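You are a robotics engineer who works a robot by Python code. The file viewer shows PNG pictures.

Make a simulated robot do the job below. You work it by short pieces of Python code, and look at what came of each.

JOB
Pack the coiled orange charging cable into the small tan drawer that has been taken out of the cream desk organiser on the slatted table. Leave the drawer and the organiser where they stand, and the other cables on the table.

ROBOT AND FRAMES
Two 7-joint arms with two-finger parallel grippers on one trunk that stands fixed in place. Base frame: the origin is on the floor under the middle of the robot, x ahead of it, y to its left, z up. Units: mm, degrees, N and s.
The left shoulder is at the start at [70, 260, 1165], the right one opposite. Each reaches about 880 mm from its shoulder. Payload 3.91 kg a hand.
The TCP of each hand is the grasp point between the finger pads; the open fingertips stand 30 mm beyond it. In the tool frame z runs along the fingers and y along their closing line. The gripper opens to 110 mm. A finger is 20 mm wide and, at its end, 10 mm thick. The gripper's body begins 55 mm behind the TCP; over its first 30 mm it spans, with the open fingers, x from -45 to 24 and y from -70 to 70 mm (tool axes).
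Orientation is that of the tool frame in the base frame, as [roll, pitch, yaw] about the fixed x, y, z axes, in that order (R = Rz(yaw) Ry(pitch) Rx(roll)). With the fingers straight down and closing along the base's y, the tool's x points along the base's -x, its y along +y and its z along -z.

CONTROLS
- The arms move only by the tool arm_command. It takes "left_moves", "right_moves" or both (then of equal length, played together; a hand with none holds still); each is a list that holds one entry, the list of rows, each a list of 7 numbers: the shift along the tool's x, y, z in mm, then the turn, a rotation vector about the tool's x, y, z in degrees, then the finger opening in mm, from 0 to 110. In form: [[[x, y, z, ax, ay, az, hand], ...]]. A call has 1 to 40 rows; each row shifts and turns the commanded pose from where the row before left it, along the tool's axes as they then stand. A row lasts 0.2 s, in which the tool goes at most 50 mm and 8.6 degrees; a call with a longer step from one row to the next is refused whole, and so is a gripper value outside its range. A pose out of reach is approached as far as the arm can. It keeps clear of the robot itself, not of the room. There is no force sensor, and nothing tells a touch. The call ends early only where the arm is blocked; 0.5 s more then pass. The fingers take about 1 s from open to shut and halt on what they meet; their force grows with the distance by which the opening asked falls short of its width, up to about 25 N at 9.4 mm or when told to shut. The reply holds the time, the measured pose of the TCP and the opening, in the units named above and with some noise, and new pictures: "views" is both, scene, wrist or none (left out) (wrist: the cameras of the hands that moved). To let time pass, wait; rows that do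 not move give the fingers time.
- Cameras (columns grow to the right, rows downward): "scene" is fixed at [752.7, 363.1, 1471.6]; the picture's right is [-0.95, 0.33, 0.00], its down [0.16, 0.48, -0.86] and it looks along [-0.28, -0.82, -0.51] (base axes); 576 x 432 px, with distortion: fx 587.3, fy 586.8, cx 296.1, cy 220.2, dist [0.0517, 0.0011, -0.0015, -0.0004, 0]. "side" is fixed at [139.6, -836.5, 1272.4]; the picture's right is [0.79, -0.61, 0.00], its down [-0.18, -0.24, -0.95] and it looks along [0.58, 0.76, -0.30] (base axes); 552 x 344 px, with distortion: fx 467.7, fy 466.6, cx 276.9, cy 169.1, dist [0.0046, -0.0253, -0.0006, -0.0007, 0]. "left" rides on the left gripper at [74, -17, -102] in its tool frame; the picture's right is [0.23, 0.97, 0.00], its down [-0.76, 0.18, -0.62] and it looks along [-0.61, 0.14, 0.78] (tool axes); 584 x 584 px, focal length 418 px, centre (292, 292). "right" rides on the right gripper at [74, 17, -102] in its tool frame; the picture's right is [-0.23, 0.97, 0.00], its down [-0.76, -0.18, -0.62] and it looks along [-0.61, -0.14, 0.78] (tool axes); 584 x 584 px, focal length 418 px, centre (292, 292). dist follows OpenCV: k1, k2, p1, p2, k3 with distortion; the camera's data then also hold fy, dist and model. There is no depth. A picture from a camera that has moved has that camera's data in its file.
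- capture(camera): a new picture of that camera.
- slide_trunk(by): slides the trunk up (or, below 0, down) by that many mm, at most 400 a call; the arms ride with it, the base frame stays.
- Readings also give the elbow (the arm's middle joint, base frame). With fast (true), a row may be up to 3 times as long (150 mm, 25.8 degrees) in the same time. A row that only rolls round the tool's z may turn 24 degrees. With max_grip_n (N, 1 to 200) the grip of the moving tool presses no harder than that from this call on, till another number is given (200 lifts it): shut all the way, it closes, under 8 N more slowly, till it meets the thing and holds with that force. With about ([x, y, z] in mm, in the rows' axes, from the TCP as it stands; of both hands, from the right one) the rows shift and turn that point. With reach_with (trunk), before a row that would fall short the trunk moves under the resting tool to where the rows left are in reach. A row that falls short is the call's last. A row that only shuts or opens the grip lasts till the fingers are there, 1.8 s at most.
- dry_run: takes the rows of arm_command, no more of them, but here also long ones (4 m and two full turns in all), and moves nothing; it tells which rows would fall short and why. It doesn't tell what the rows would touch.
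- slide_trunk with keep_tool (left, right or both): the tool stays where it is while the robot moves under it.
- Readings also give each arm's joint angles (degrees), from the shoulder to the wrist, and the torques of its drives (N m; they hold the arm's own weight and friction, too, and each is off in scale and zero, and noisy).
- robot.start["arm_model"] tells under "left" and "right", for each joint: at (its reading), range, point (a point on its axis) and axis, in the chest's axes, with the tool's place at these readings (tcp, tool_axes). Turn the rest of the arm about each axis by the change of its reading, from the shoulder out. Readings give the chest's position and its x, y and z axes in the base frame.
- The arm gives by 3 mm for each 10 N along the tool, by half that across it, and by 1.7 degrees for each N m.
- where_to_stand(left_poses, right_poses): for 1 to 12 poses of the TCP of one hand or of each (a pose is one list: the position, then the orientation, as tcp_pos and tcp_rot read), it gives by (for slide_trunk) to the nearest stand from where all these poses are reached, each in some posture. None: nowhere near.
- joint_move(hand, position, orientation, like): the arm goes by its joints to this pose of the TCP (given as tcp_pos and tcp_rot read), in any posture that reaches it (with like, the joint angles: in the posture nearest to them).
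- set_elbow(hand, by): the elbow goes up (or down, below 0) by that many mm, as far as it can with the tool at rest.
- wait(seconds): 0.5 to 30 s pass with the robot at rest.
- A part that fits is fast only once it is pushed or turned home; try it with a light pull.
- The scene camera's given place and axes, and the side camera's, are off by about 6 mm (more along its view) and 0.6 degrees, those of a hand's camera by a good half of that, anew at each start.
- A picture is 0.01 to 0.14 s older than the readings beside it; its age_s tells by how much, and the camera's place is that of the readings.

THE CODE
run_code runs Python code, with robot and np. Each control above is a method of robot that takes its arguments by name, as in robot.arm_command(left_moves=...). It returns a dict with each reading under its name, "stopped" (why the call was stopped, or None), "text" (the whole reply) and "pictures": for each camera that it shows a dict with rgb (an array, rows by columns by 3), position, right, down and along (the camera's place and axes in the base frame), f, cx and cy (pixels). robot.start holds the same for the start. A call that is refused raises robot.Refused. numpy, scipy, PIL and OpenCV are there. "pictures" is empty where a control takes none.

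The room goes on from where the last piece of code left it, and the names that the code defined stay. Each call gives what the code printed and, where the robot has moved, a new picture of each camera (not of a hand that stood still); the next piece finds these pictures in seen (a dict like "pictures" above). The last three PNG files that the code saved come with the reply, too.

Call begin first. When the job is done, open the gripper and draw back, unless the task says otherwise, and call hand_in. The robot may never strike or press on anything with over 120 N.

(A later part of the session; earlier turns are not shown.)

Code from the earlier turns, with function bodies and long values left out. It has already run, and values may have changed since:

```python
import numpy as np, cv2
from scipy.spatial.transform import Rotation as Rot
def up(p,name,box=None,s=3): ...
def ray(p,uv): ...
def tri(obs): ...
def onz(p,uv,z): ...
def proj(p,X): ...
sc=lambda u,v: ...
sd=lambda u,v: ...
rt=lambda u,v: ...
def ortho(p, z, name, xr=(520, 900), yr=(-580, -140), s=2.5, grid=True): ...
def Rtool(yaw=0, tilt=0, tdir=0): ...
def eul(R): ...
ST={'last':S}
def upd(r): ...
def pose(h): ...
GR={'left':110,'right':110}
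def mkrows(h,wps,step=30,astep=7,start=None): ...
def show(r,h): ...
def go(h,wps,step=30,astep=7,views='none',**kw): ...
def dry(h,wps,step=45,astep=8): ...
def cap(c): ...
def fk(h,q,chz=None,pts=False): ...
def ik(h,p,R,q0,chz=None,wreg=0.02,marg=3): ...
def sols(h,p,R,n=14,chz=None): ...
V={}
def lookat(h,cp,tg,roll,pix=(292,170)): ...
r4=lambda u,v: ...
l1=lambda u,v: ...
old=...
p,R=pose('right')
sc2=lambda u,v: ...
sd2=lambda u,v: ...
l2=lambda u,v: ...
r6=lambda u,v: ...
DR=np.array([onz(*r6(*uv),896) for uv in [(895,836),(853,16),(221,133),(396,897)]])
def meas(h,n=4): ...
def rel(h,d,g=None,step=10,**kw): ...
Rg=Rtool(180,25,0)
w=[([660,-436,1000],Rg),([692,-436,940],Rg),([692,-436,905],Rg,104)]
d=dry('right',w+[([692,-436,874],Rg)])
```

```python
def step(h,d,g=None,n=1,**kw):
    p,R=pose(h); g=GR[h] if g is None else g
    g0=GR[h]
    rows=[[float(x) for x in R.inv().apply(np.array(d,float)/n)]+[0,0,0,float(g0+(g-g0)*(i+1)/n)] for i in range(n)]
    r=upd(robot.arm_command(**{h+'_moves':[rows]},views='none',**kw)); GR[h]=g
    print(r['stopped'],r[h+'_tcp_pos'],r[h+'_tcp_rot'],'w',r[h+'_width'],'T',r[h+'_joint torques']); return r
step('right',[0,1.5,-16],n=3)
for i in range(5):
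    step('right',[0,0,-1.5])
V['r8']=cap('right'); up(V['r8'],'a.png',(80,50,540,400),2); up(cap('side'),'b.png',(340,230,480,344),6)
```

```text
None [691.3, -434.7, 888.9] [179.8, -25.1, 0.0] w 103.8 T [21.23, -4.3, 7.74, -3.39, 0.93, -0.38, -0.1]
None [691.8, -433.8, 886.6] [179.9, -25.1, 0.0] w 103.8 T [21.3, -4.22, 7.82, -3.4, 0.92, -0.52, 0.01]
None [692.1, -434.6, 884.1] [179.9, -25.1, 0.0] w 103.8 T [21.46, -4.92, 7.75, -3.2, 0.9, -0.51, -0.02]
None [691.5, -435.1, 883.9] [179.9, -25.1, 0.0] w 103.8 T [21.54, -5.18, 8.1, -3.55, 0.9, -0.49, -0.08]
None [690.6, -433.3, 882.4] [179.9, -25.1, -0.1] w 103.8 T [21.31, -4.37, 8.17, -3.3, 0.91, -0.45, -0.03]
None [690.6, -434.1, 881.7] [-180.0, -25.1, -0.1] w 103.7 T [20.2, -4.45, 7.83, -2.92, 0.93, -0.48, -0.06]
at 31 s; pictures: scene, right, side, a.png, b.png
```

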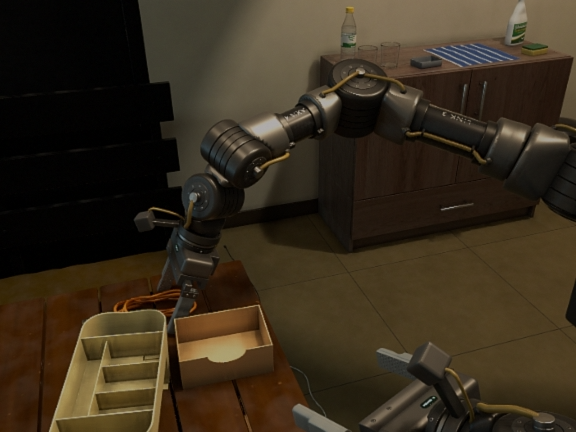

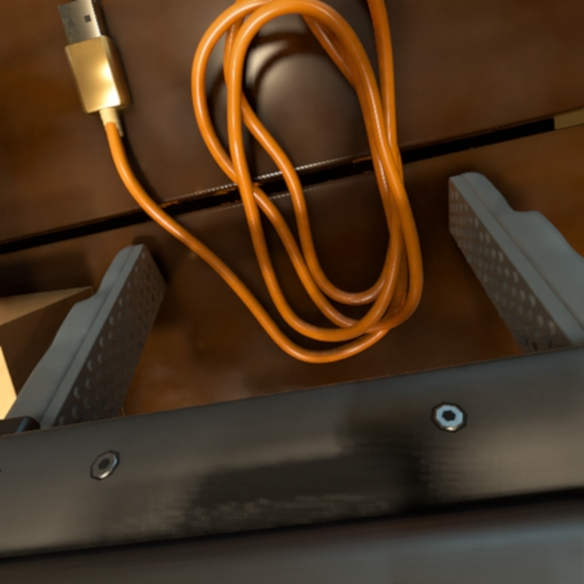

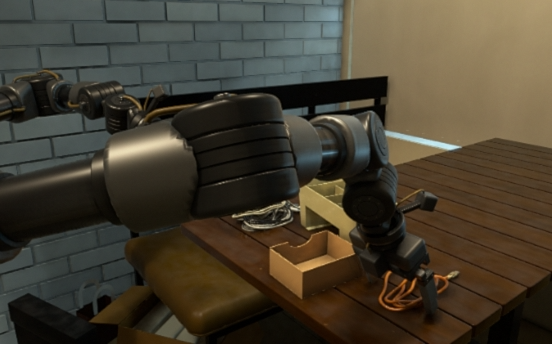

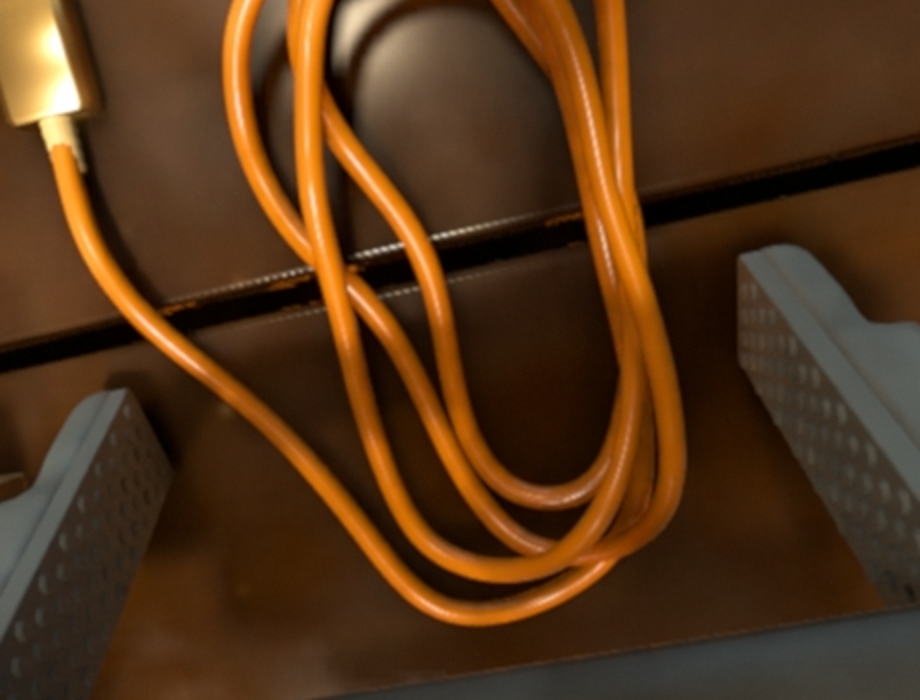

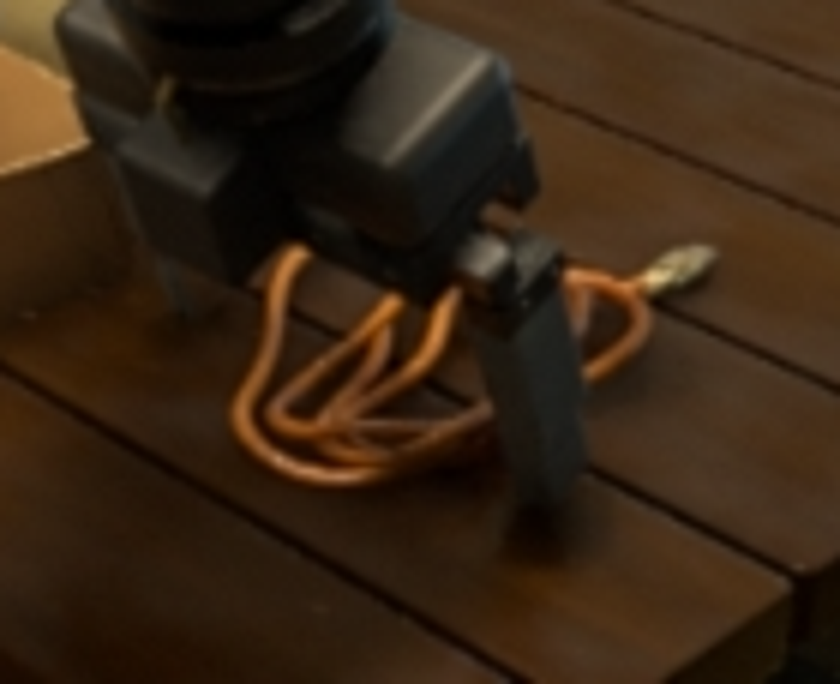

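```python
for i in range(5):
    r=step('right',[0,0,-1.0])
    if r['right_joint torques'][0]<18.5: break
```

```text
None [690.5, -434.1, 881.7] [-180.0, -25.2, -0.1] w 103.7 T [18.59, -4.2, 7.06, -2.5, 0.66, -0.23, -0.07]
None [690.5, -434.1, 881.7] [-180.0, -25.3, -0.1] w 103.7 T [17.4, -4.58, 6.47, -2.24, 0.6, -0.09, -0.07]
at 32 s; pictures: scene, side
```

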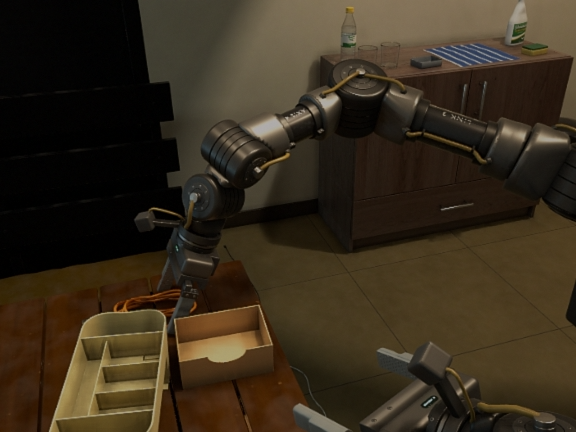

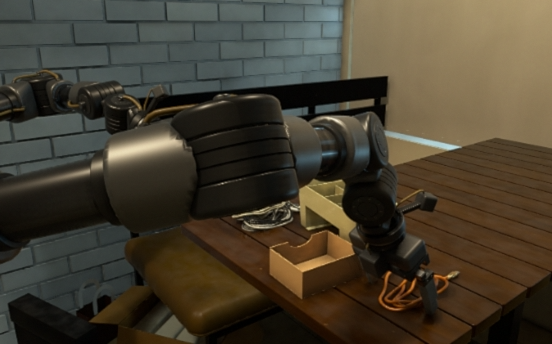

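```python
step('right',[0,0,2.8])
step('right',[0,0,0],g=60,n=10,max_grip_n=15)
up(cap('right'),'a.png',(80,0,540,400),2)
step('right',[0,0,0],g=34,n=8)
up(cap('right'),'b.png',(80,0,540,400),2); up(cap('side'),'c.png',(340,230,480,344),6)
```

```text
None [690.6, -434.1, 881.7] [-180.0, -25.1, -0.2] w 103.7 T [21.52, -5.33, 7.59, -3.46, 0.65, -0.28, -0.13]
None [690.5, -434.3, 881.7] [180.0, -25.3, -0.1] w 59.8 T [21.18, -4.66, 7.67, -3.33, 0.8, -0.4, -0.02]
None [690.2, -433.7, 881.7] [180.0, -25.3, -0.2] w 32.1 T [21.22, -4.11, 7.74, -2.88, 0.65, -0.37, -0.04]
at 49 s; pictures: scene, right, side, a.png, b.png, c.png
```

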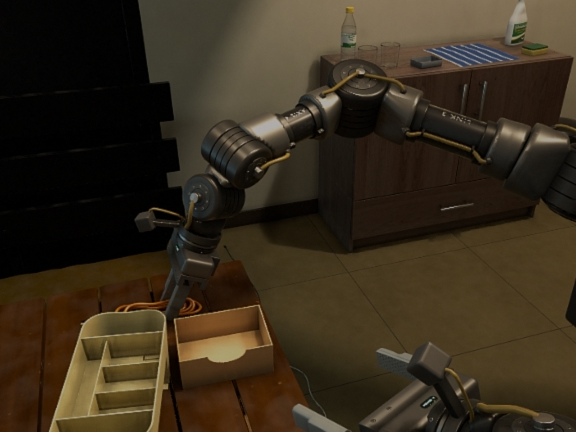

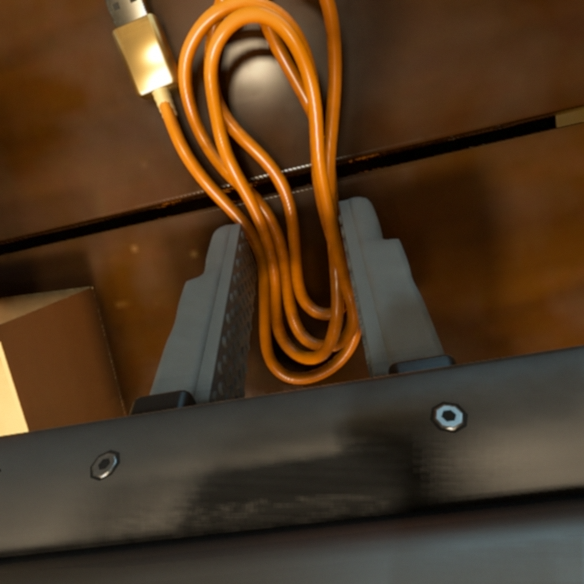

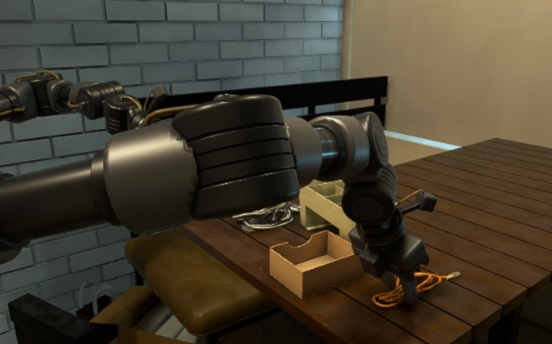

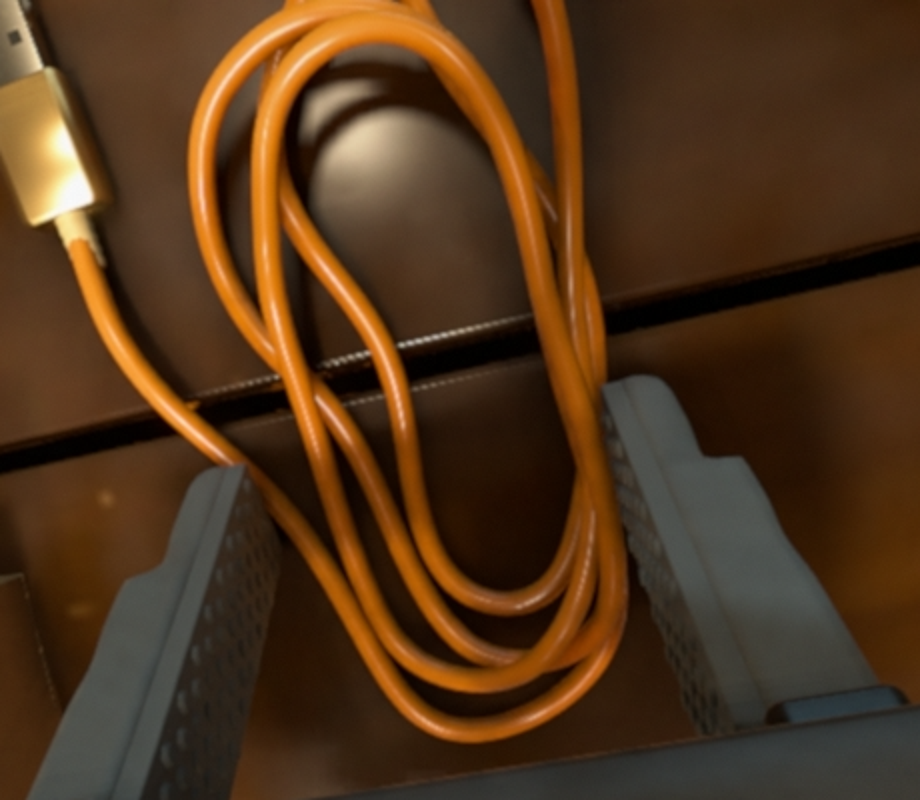

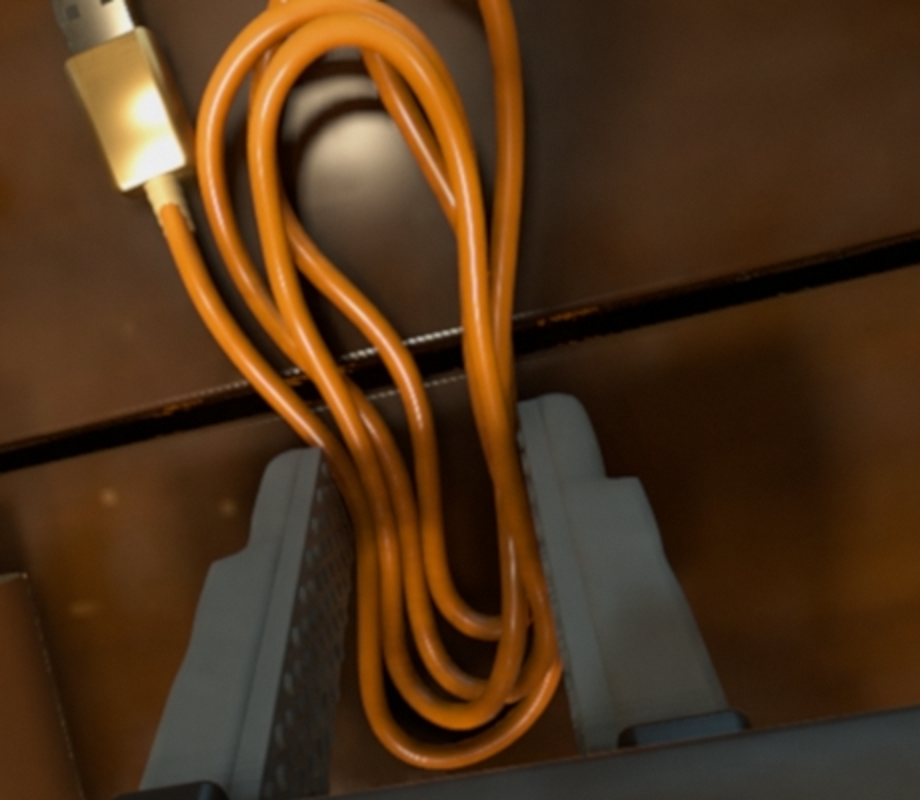

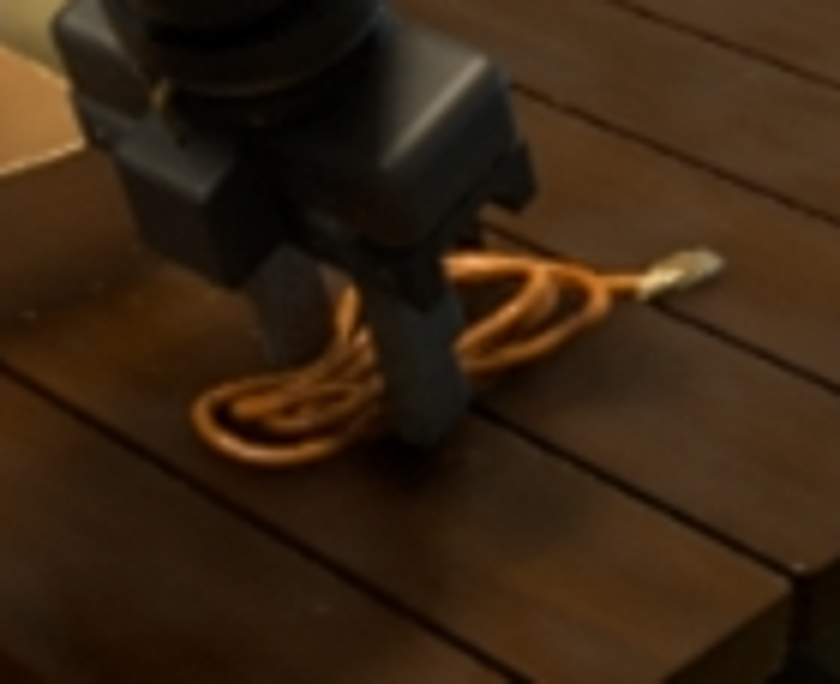

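```python
step('right',[0,0,0],g=0,n=1,max_grip_n=15)
robot.wait(seconds=0.5)
up(cap('right'),'a.png',(80,0,540,400),2)
step('right',[0,0,25],n=5)
up(cap('right'),'b.png',(80,0,540,400),2); up(cap('side'),'c.png',(340,220,480,334),6)
```

```text
None [691.4, -433.8, 881.5] [-179.8, -25.2, -0.2] w 14.3 T [20.25, -4.17, 7.44, -2.91, 0.68, -0.4, -0.02]
None [691.8, -433.2, 906.4] [-179.7, -25.3, -0.3] w 13.9 T [21.4, -5.58, 7.79, -3.7, 0.79, -0.39, -0.05]
at 52 s; pictures: scene, right, side, a.png, b.png, c.png
```

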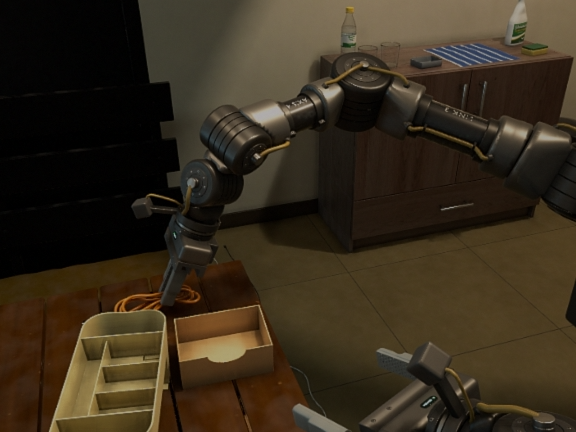

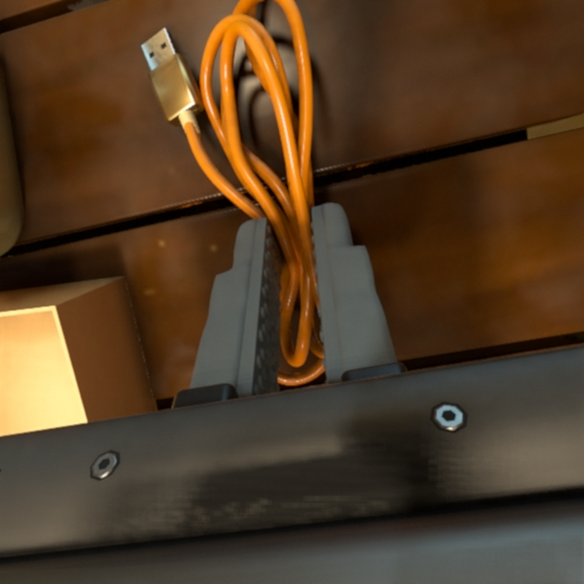

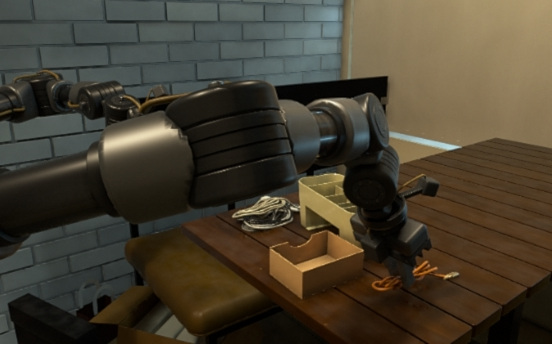

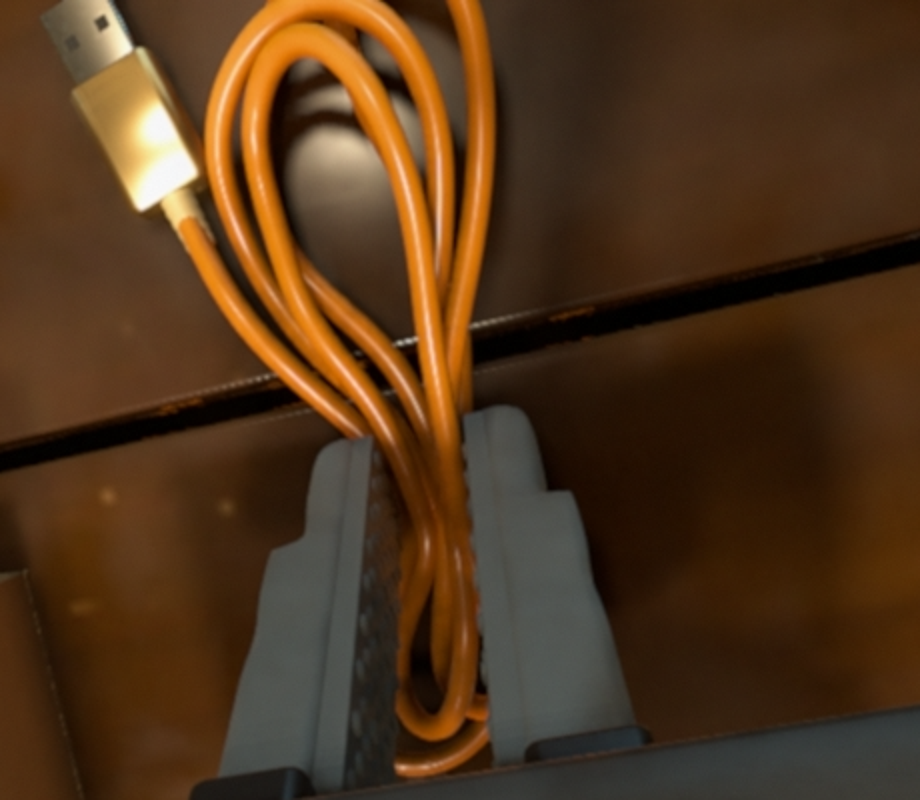

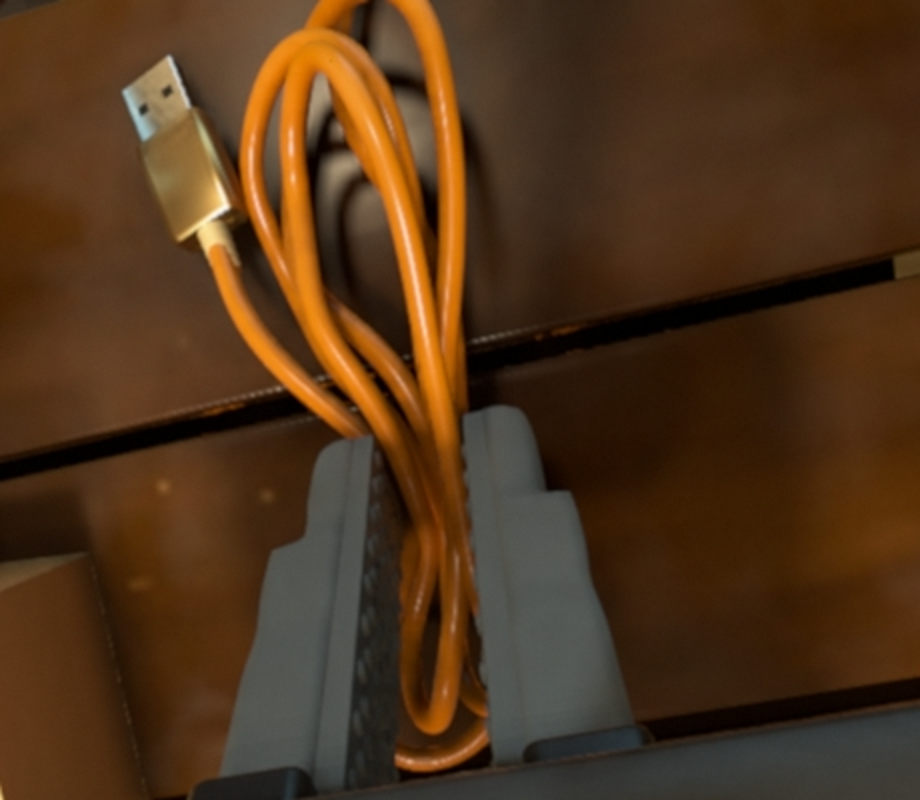

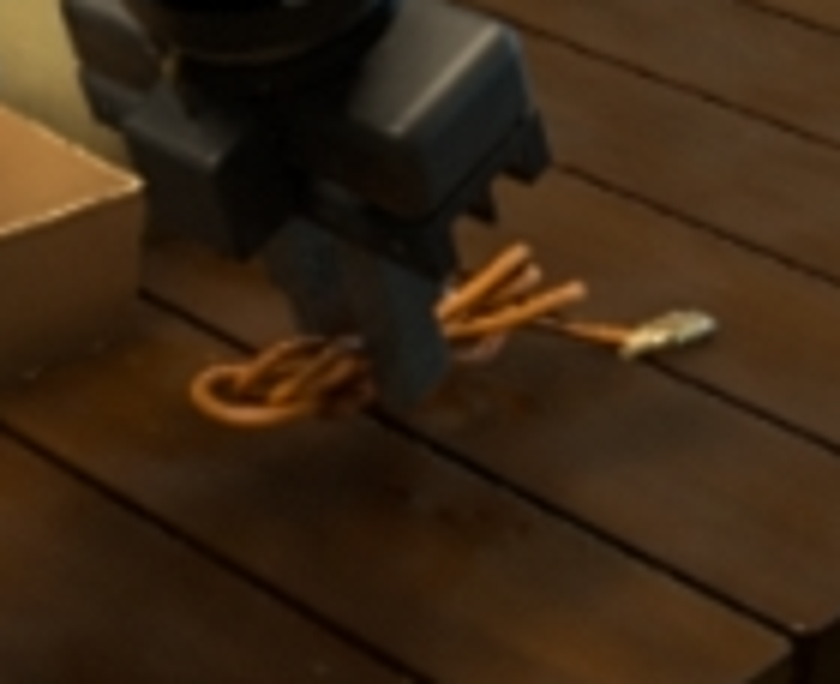

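```python
def look(tag=None,lb=(170,0,450,250),sb=(240,170,480,344),cb=(110,220,330,420)):
    global Lp,Sp,Cp,Rp
    Lp,Sp,Cp,Rp=cap('left'),cap('side'),cap('scene'),cap('right')
    up(Lp,'a.png',lb,4); up(Sp,'b.png',sb,4); up(Cp,'c.png',cb,4)
    if tag: V[tag]=dict(left=Lp,side=Sp,scene=Cp,right=Rp,pose=pose('right'))
go('right',[([688,-433,960],Rg),([660,-425,1000],Rg)],step=8)
robot.wait(seconds=1)
look('lift')
```

```text
right t 55.2 stop None [660.1, -425.5, 1001.3] [179.7, -25.1, 0.1] w 13.9 J [125.9, 42.5, -122.2, 78.3, -67.2, 12.5, -53.9] elb [320.8, -494.9, 1225.9]
at 56 s; pictures: scene, right, side, a.png, b.png, c.png
```

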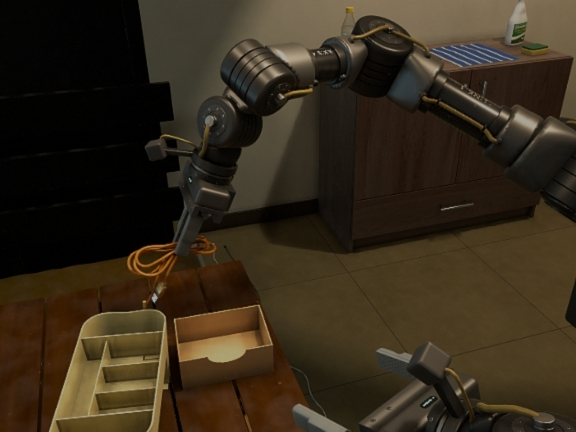

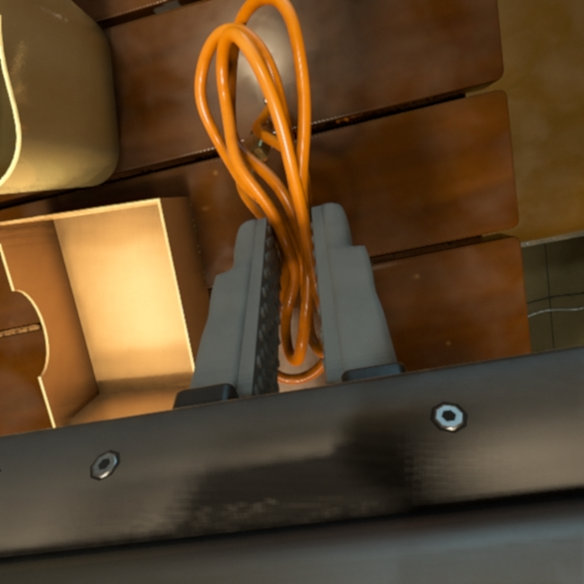

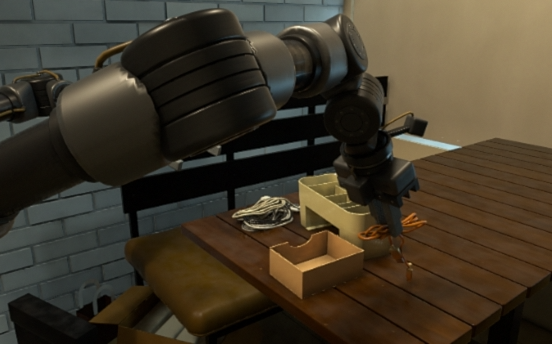

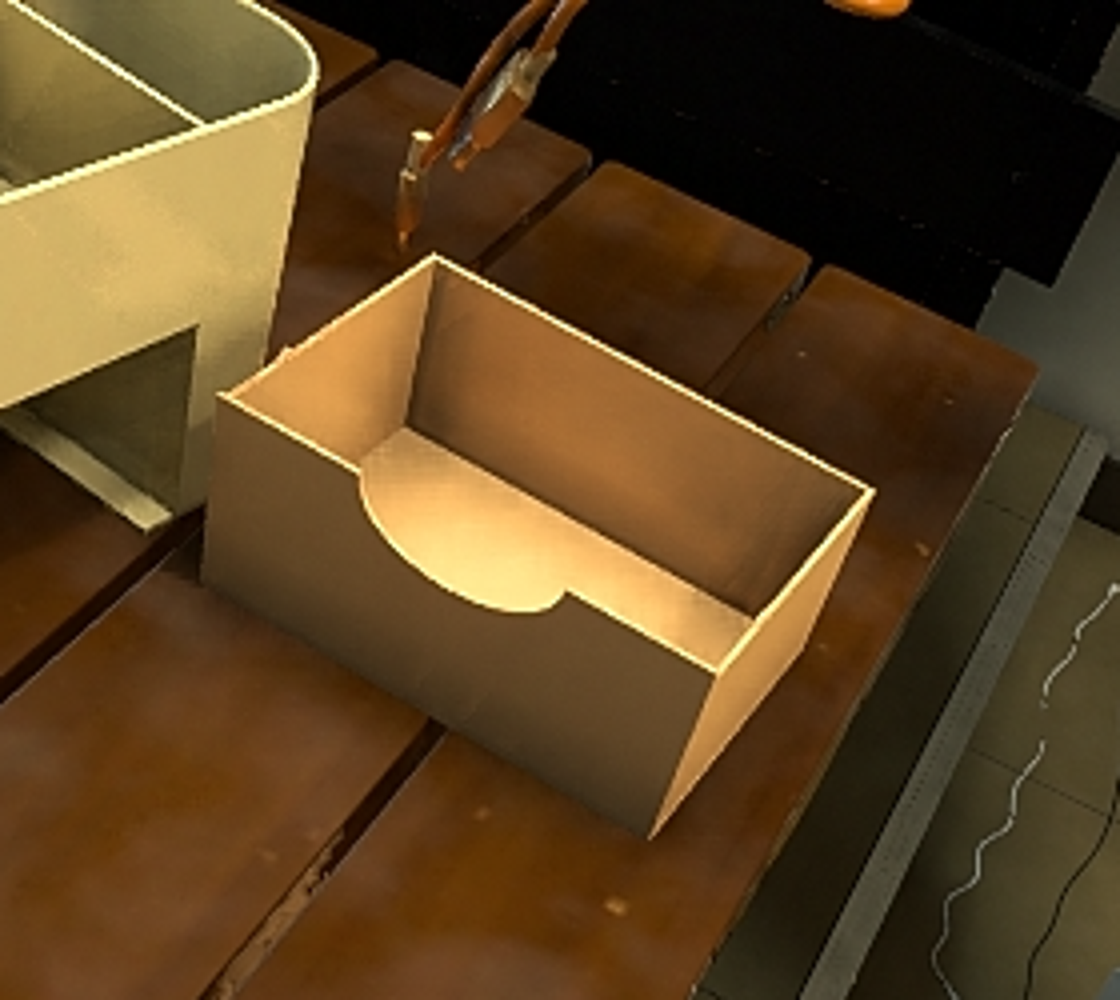

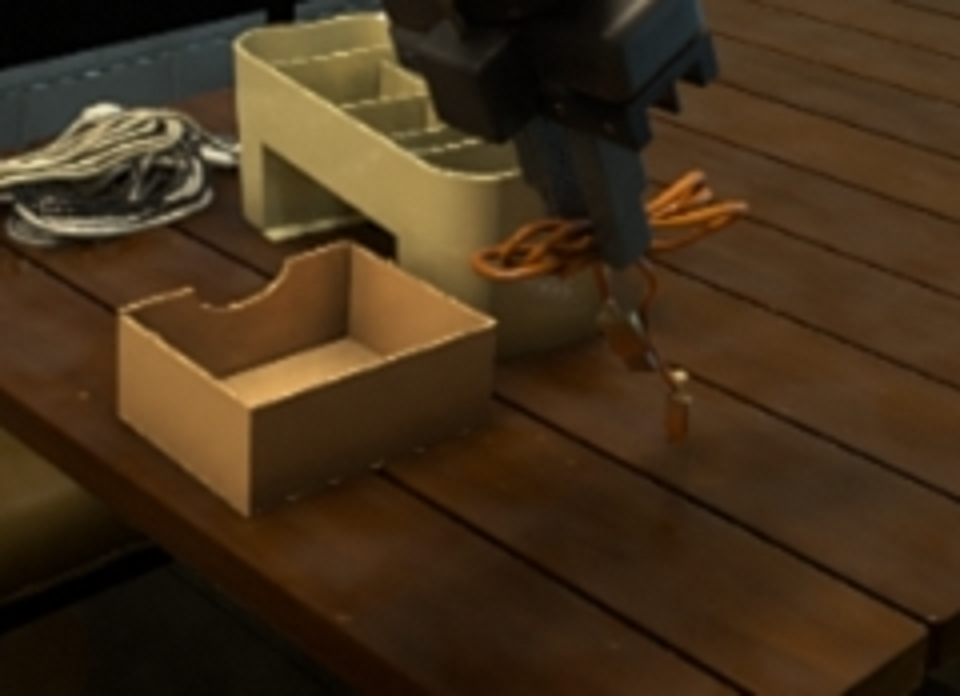

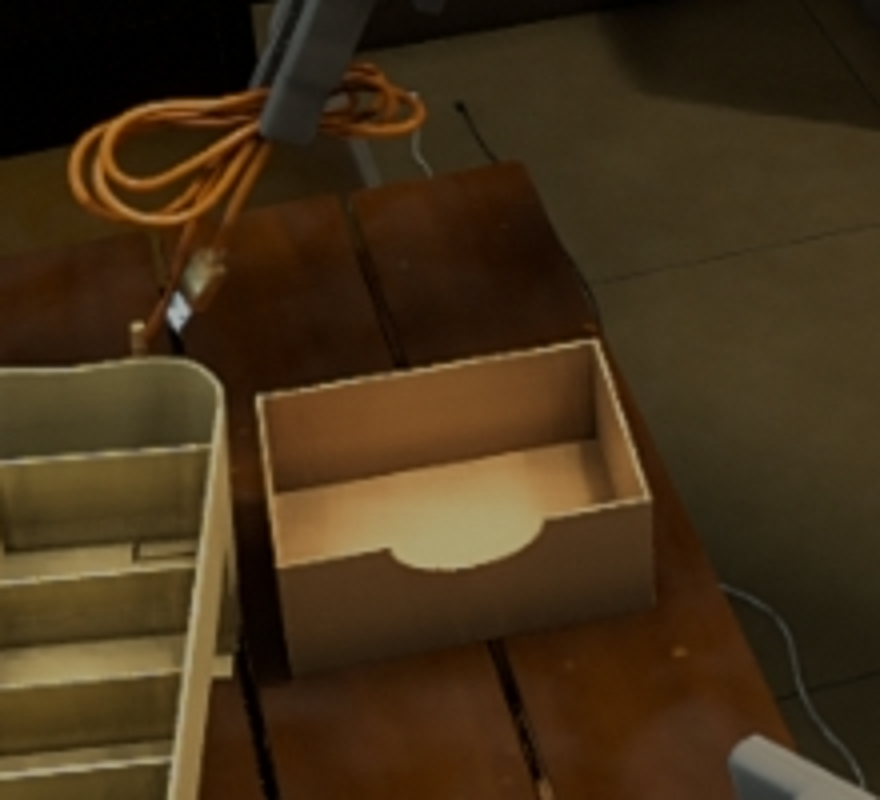

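```python
L=lambda u,v,b=(170,0):(Lp,(b[0]+u/4-.37,b[1]+v/4-.37)); Sd=lambda u,v,b=(240,170):(Sp,(b[0]+u/4-.37,b[1]+v/4-.37)); C=lambda u,v,b=(110,220):(Cp,(b[0]+u/4-.37,b[1]+v/4-.37))
print('small plug tip',tri([L(403,245),Sd(678,440)]),'usb tip',tri([L(458,168),C(175,328)]))
print('near loop end',tri([C(424,115),Sd(473,265)]),'far loop end',tri([C(70,170),Sd(746,208)]))
print('organiser top',tri([L(315,75),C(220,395),Sd(470,178)]))
p,R=lookat('left',[545,10,1130],[638,-298,900],-120,(292,170))
w=[(p,R)]; d=dry('left',w)
if 'every row' in d['text']: go('left',w)
w=[([645,-425,1050],Rg),([595,-400,1055],Rtool(178,22,0)),([595,-297,1055],Rtool(176,20,-4))]
d=dry('right',w)
if 'every row' in d['text']:
    go('right',w,step=8); robot.wait(seconds=1.5); look('over',lb=(160,0,440,270))
```

```text
small plug tip (array([ 742.2, -420.4,  855.5]), [np.float64(2.4), np.float64(2.4)]) usb tip (array([ 725.5, -413.6,  885.3]), [np.float64(0.2), np.float64(0.2)])
near loop end (array([ 621.9, -407.7,  968.7]), [np.float64(1.4), np.float64(1.4)]) far loop end (array([ 756.9, -429.7,  961. ]), [np.float64(4.0), np.float64(4.0)])
organiser top (array([ 722.5, -307.6,  941.5]), [np.float64(2.4), np.float64(8.5), np.float64(6.9)])
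2 every row is in reach
left t 57.4 stop None [563.0, -71.1, 1033.6] [-176.4, -76.0, -70.9] w 110.1 J [95.7, 26.1, -90.3, 109.2, -16.4, -13.8, -81.5] elb [422.3, 397.8, 1096.7]
7 every row is in reach
right t 63.8 stop None [595.3, -297.8, 1053.9] [-179.9, -20.3, -4.1] w 13.8 J [136.5, 32.1, -122.4, 94.8, -71.7, 19.8, -26.9] elb [314.7, -438.7, 1293.2]
at 65 s; pictures: scene, right, left, side, a.png, b.png, c.png
```

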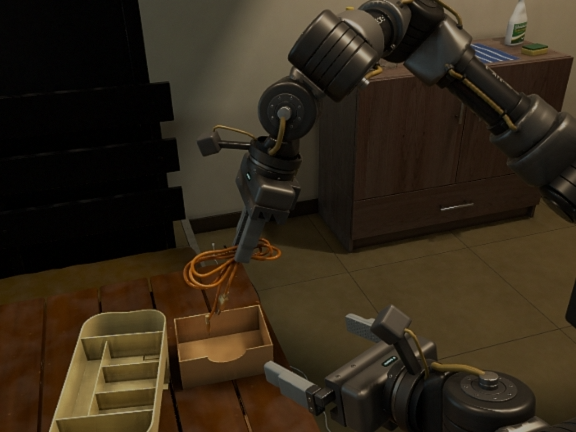

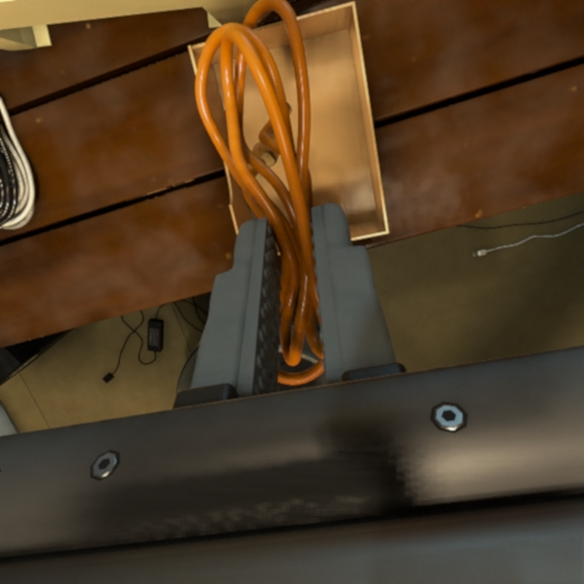

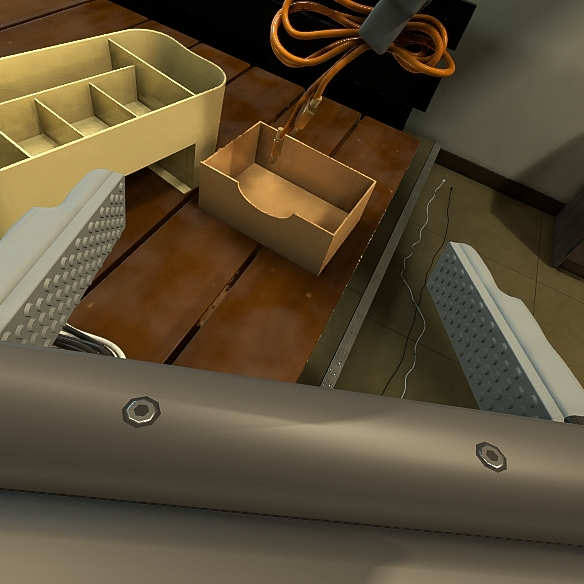

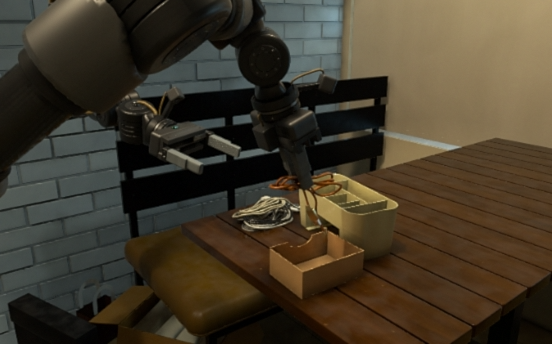

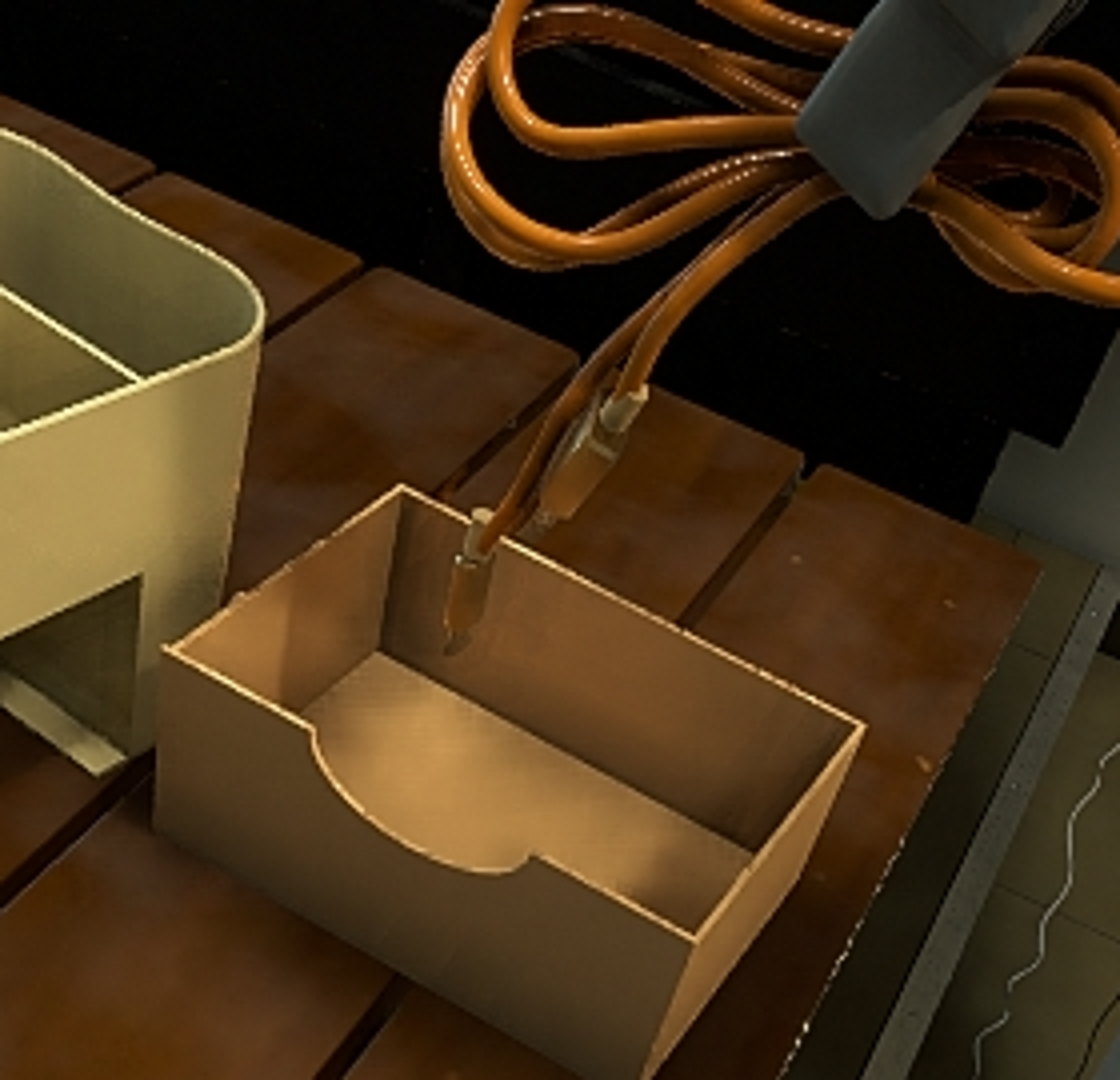

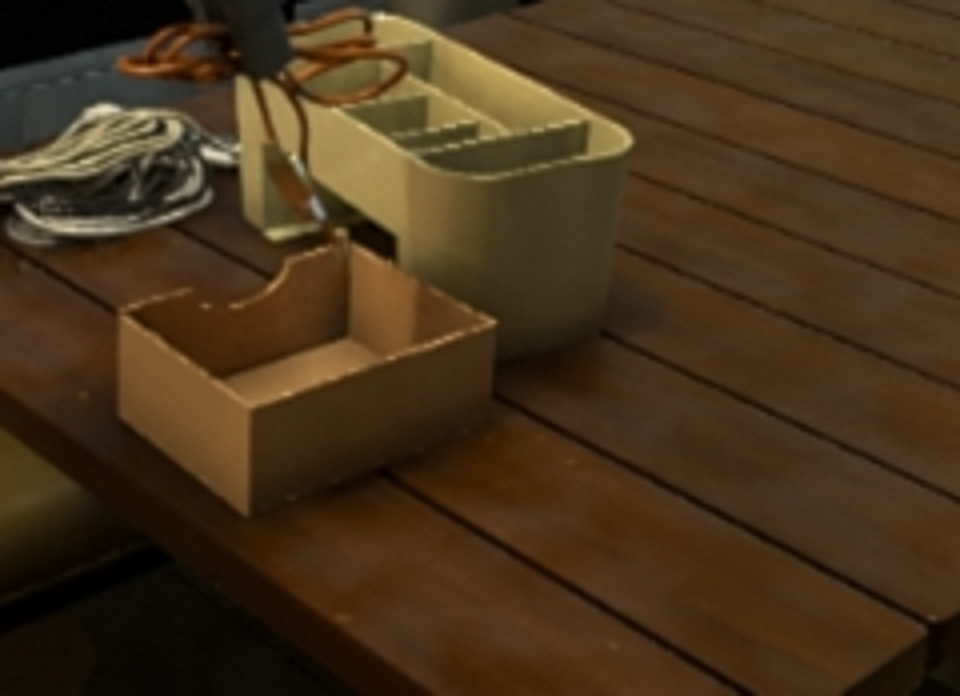

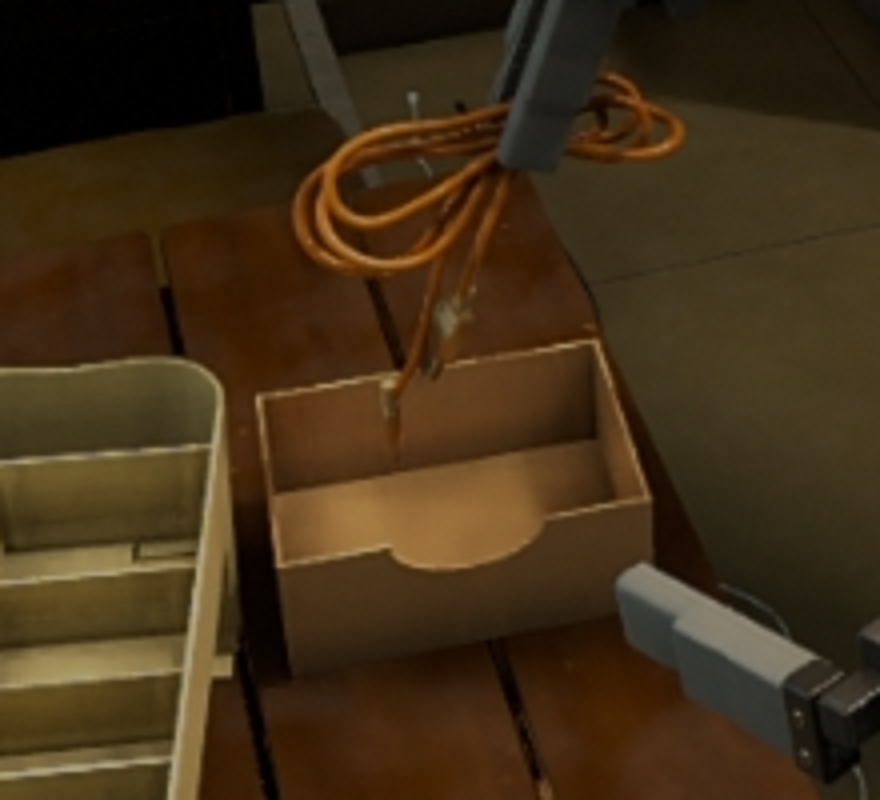

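```python
DR=np.array([onz(*r6(*uv),902) for uv in [(895,836),(853,16),(221,133),(396,897)]]);print(DR,DR.mean(0))
Ri=Rtool(158,5,-22)
w=[([602,-287,1050],Rtool(166,12,-14)),([606,-287,1040],Ri),([608,-287,1005],Ri)]
d=dry('right',w+[([628,-295,890],Ri)])
if 'every row' in d['text']:
    go('right',w,step=6,astep=3); robot.wait(seconds=1); look('in1',lb=(160,20,440,290))
```

```text
[[ 569.2 -342.2  902. ]
 [ 698.9 -351.3  902. ]
 [ 705.7 -255.2  902. ]
 [ 575.1 -246.2  902. ]] [ 637.225 -298.725  902.   ]
8 every row is in reach
right t 68.9 stop None [607.6, -287.3, 1005.5] [179.6, -5.0, -22.0] w 12.1 J [130.2, 21.5, -131.4, 79.3, -72.3, 35.8, -17.3] elb [359.6, -378.1, 1284.2]
at 70 s; pictures: scene, right, side, a.png, b.png, c.png
```

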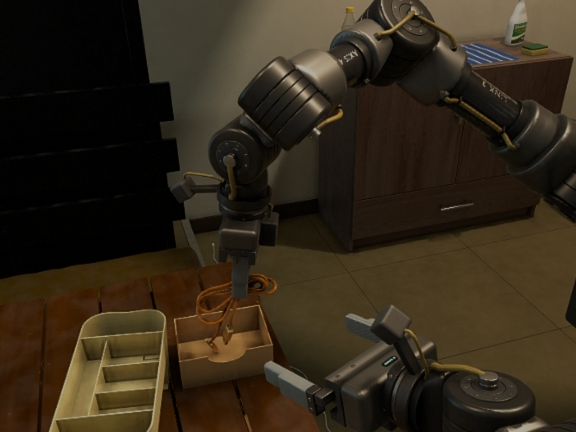

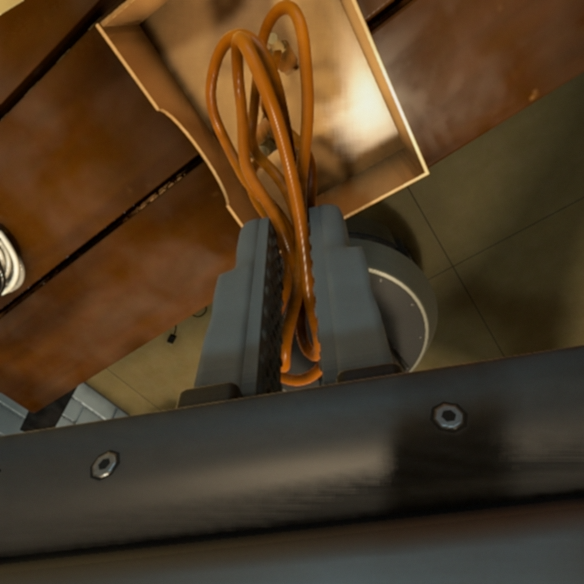

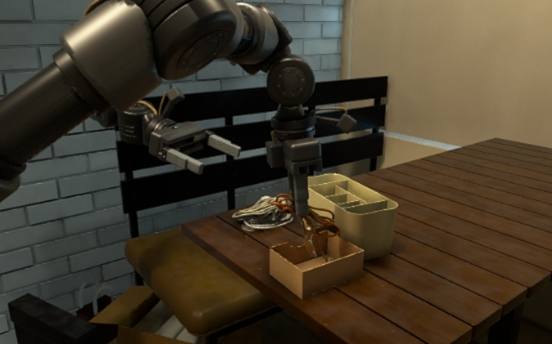

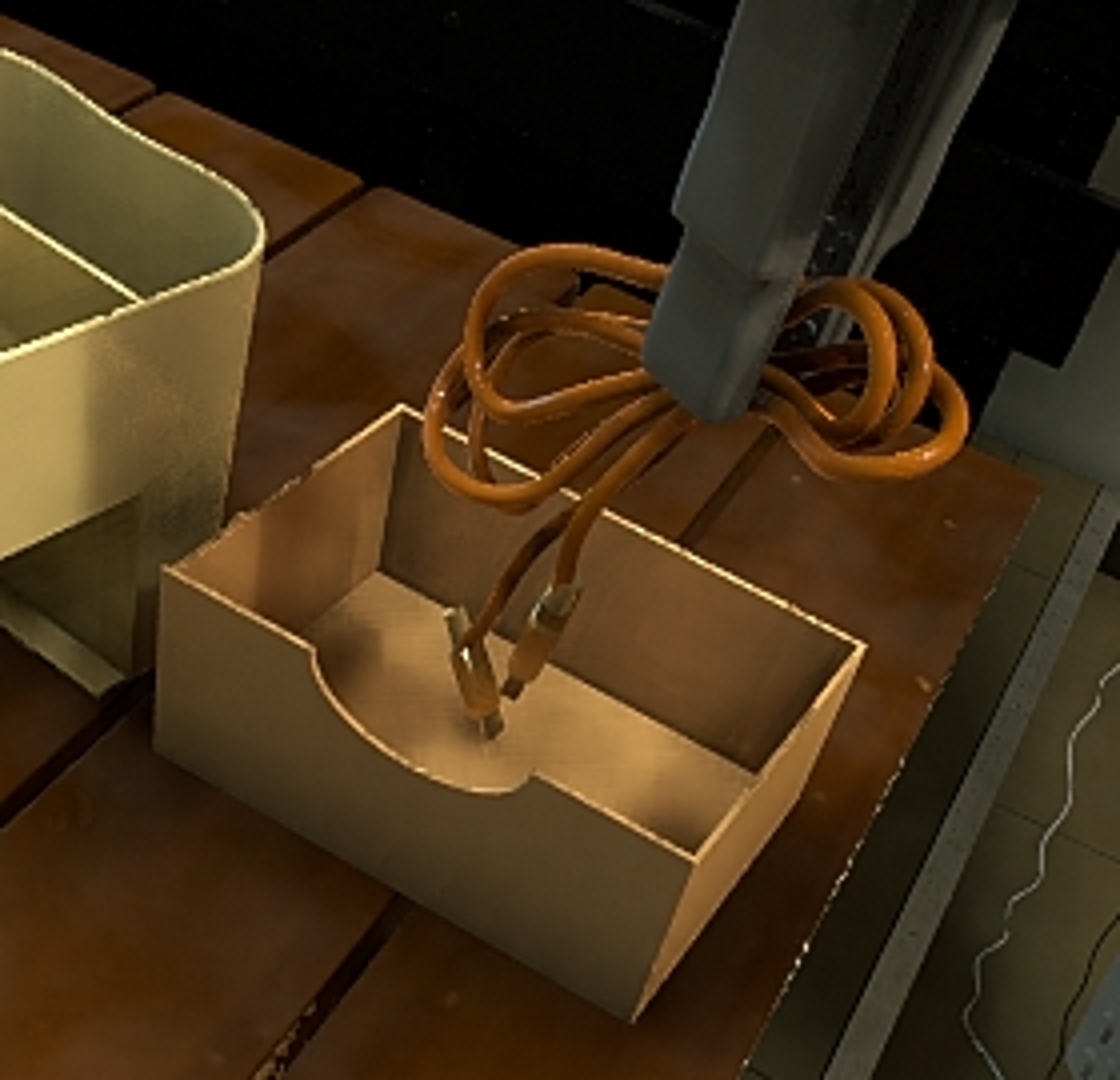

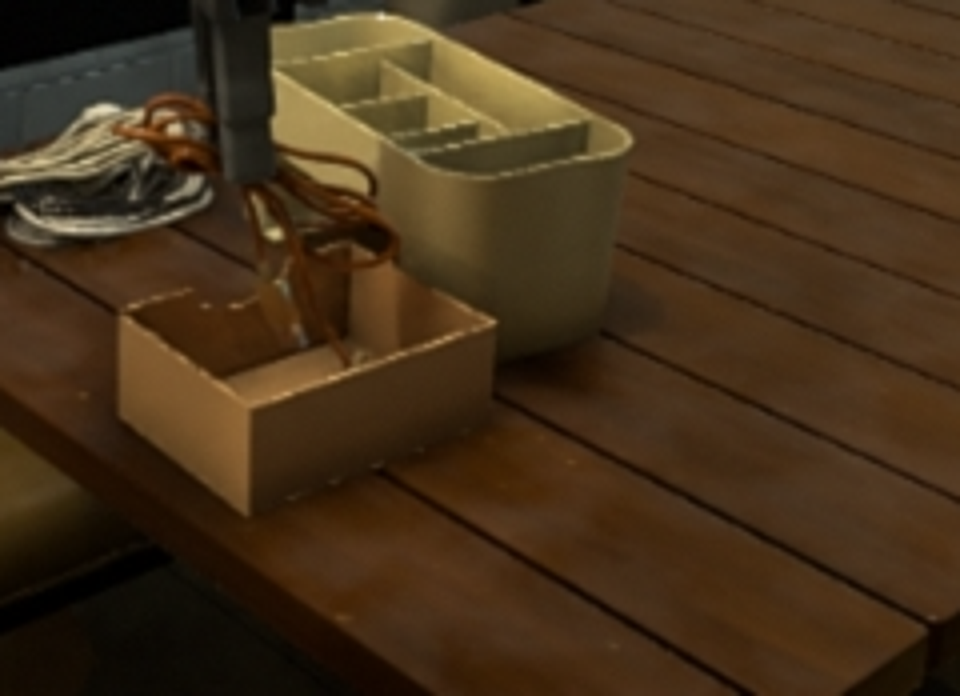

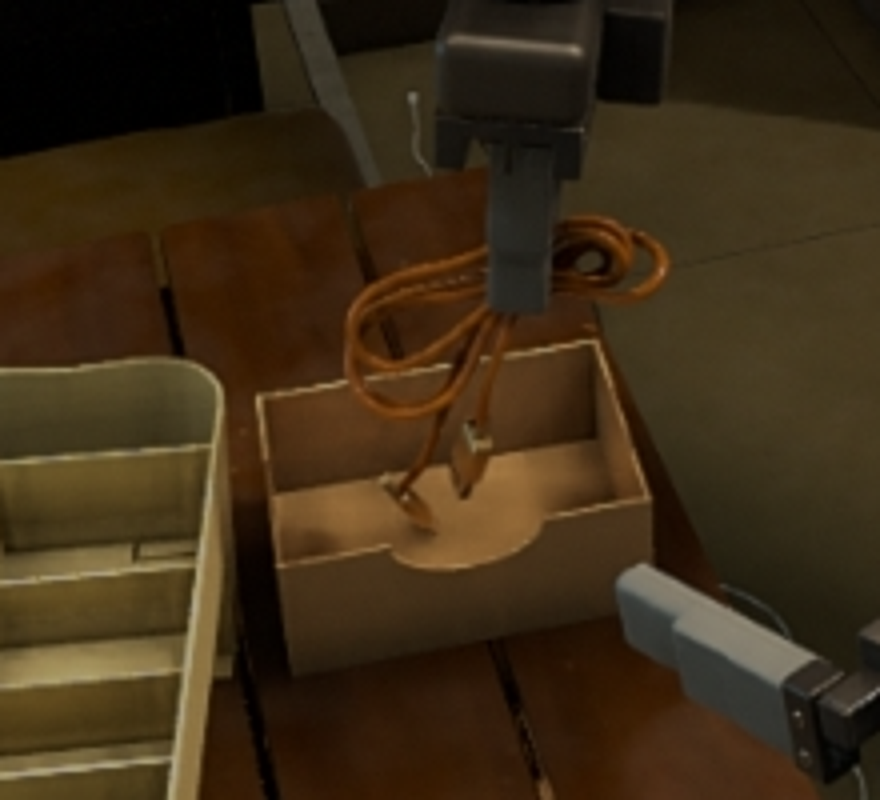

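```python
b=(160,20)
print('far',tri([(Rp,(284,5)),Sd(396,247)]),'near',tri([L(960,420,b),C(663,265),Sd(120,130)]),'top far loop',tri([(Rp,(236,35)),L(472,350,b),C(352,325)]),'low',tri([L(510,500,b),C(405,412)]))
go('right',[([613,-288,970],Rtool(158,2,-22))],step=4,astep=3); robot.wait(seconds=0.5); look('in2',lb=(160,30,440,300))
```

```text
far (array([ 667.3, -324.2,  933.1]), [np.float64(0.9), np.float64(0.9)]) near (array([ 568.2, -261.2,  991.2]), [np.float64(4.8), np.float64(4.7), np.float64(0.9)]) top far loop (array([ 669.1, -306.5,  948. ]), [np.float64(0.5), np.float64(2.8), np.float64(3.0)]) low (array([ 654.1, -301.7,  915.6]), [np.float64(3.0), np.float64(3.0)])
right t 72.0 stop None [613.7, -286.8, 969.6] [180.0, -2.1, -21.9] w 12.3 J [125.9, 21.7, -131.5, 77.6, -70.8, 35.7, -17.7] elb [377.2, -376.7, 1260.9]
at 73 s; pictures: scene, right, side, a.png, b.png, c.png
```

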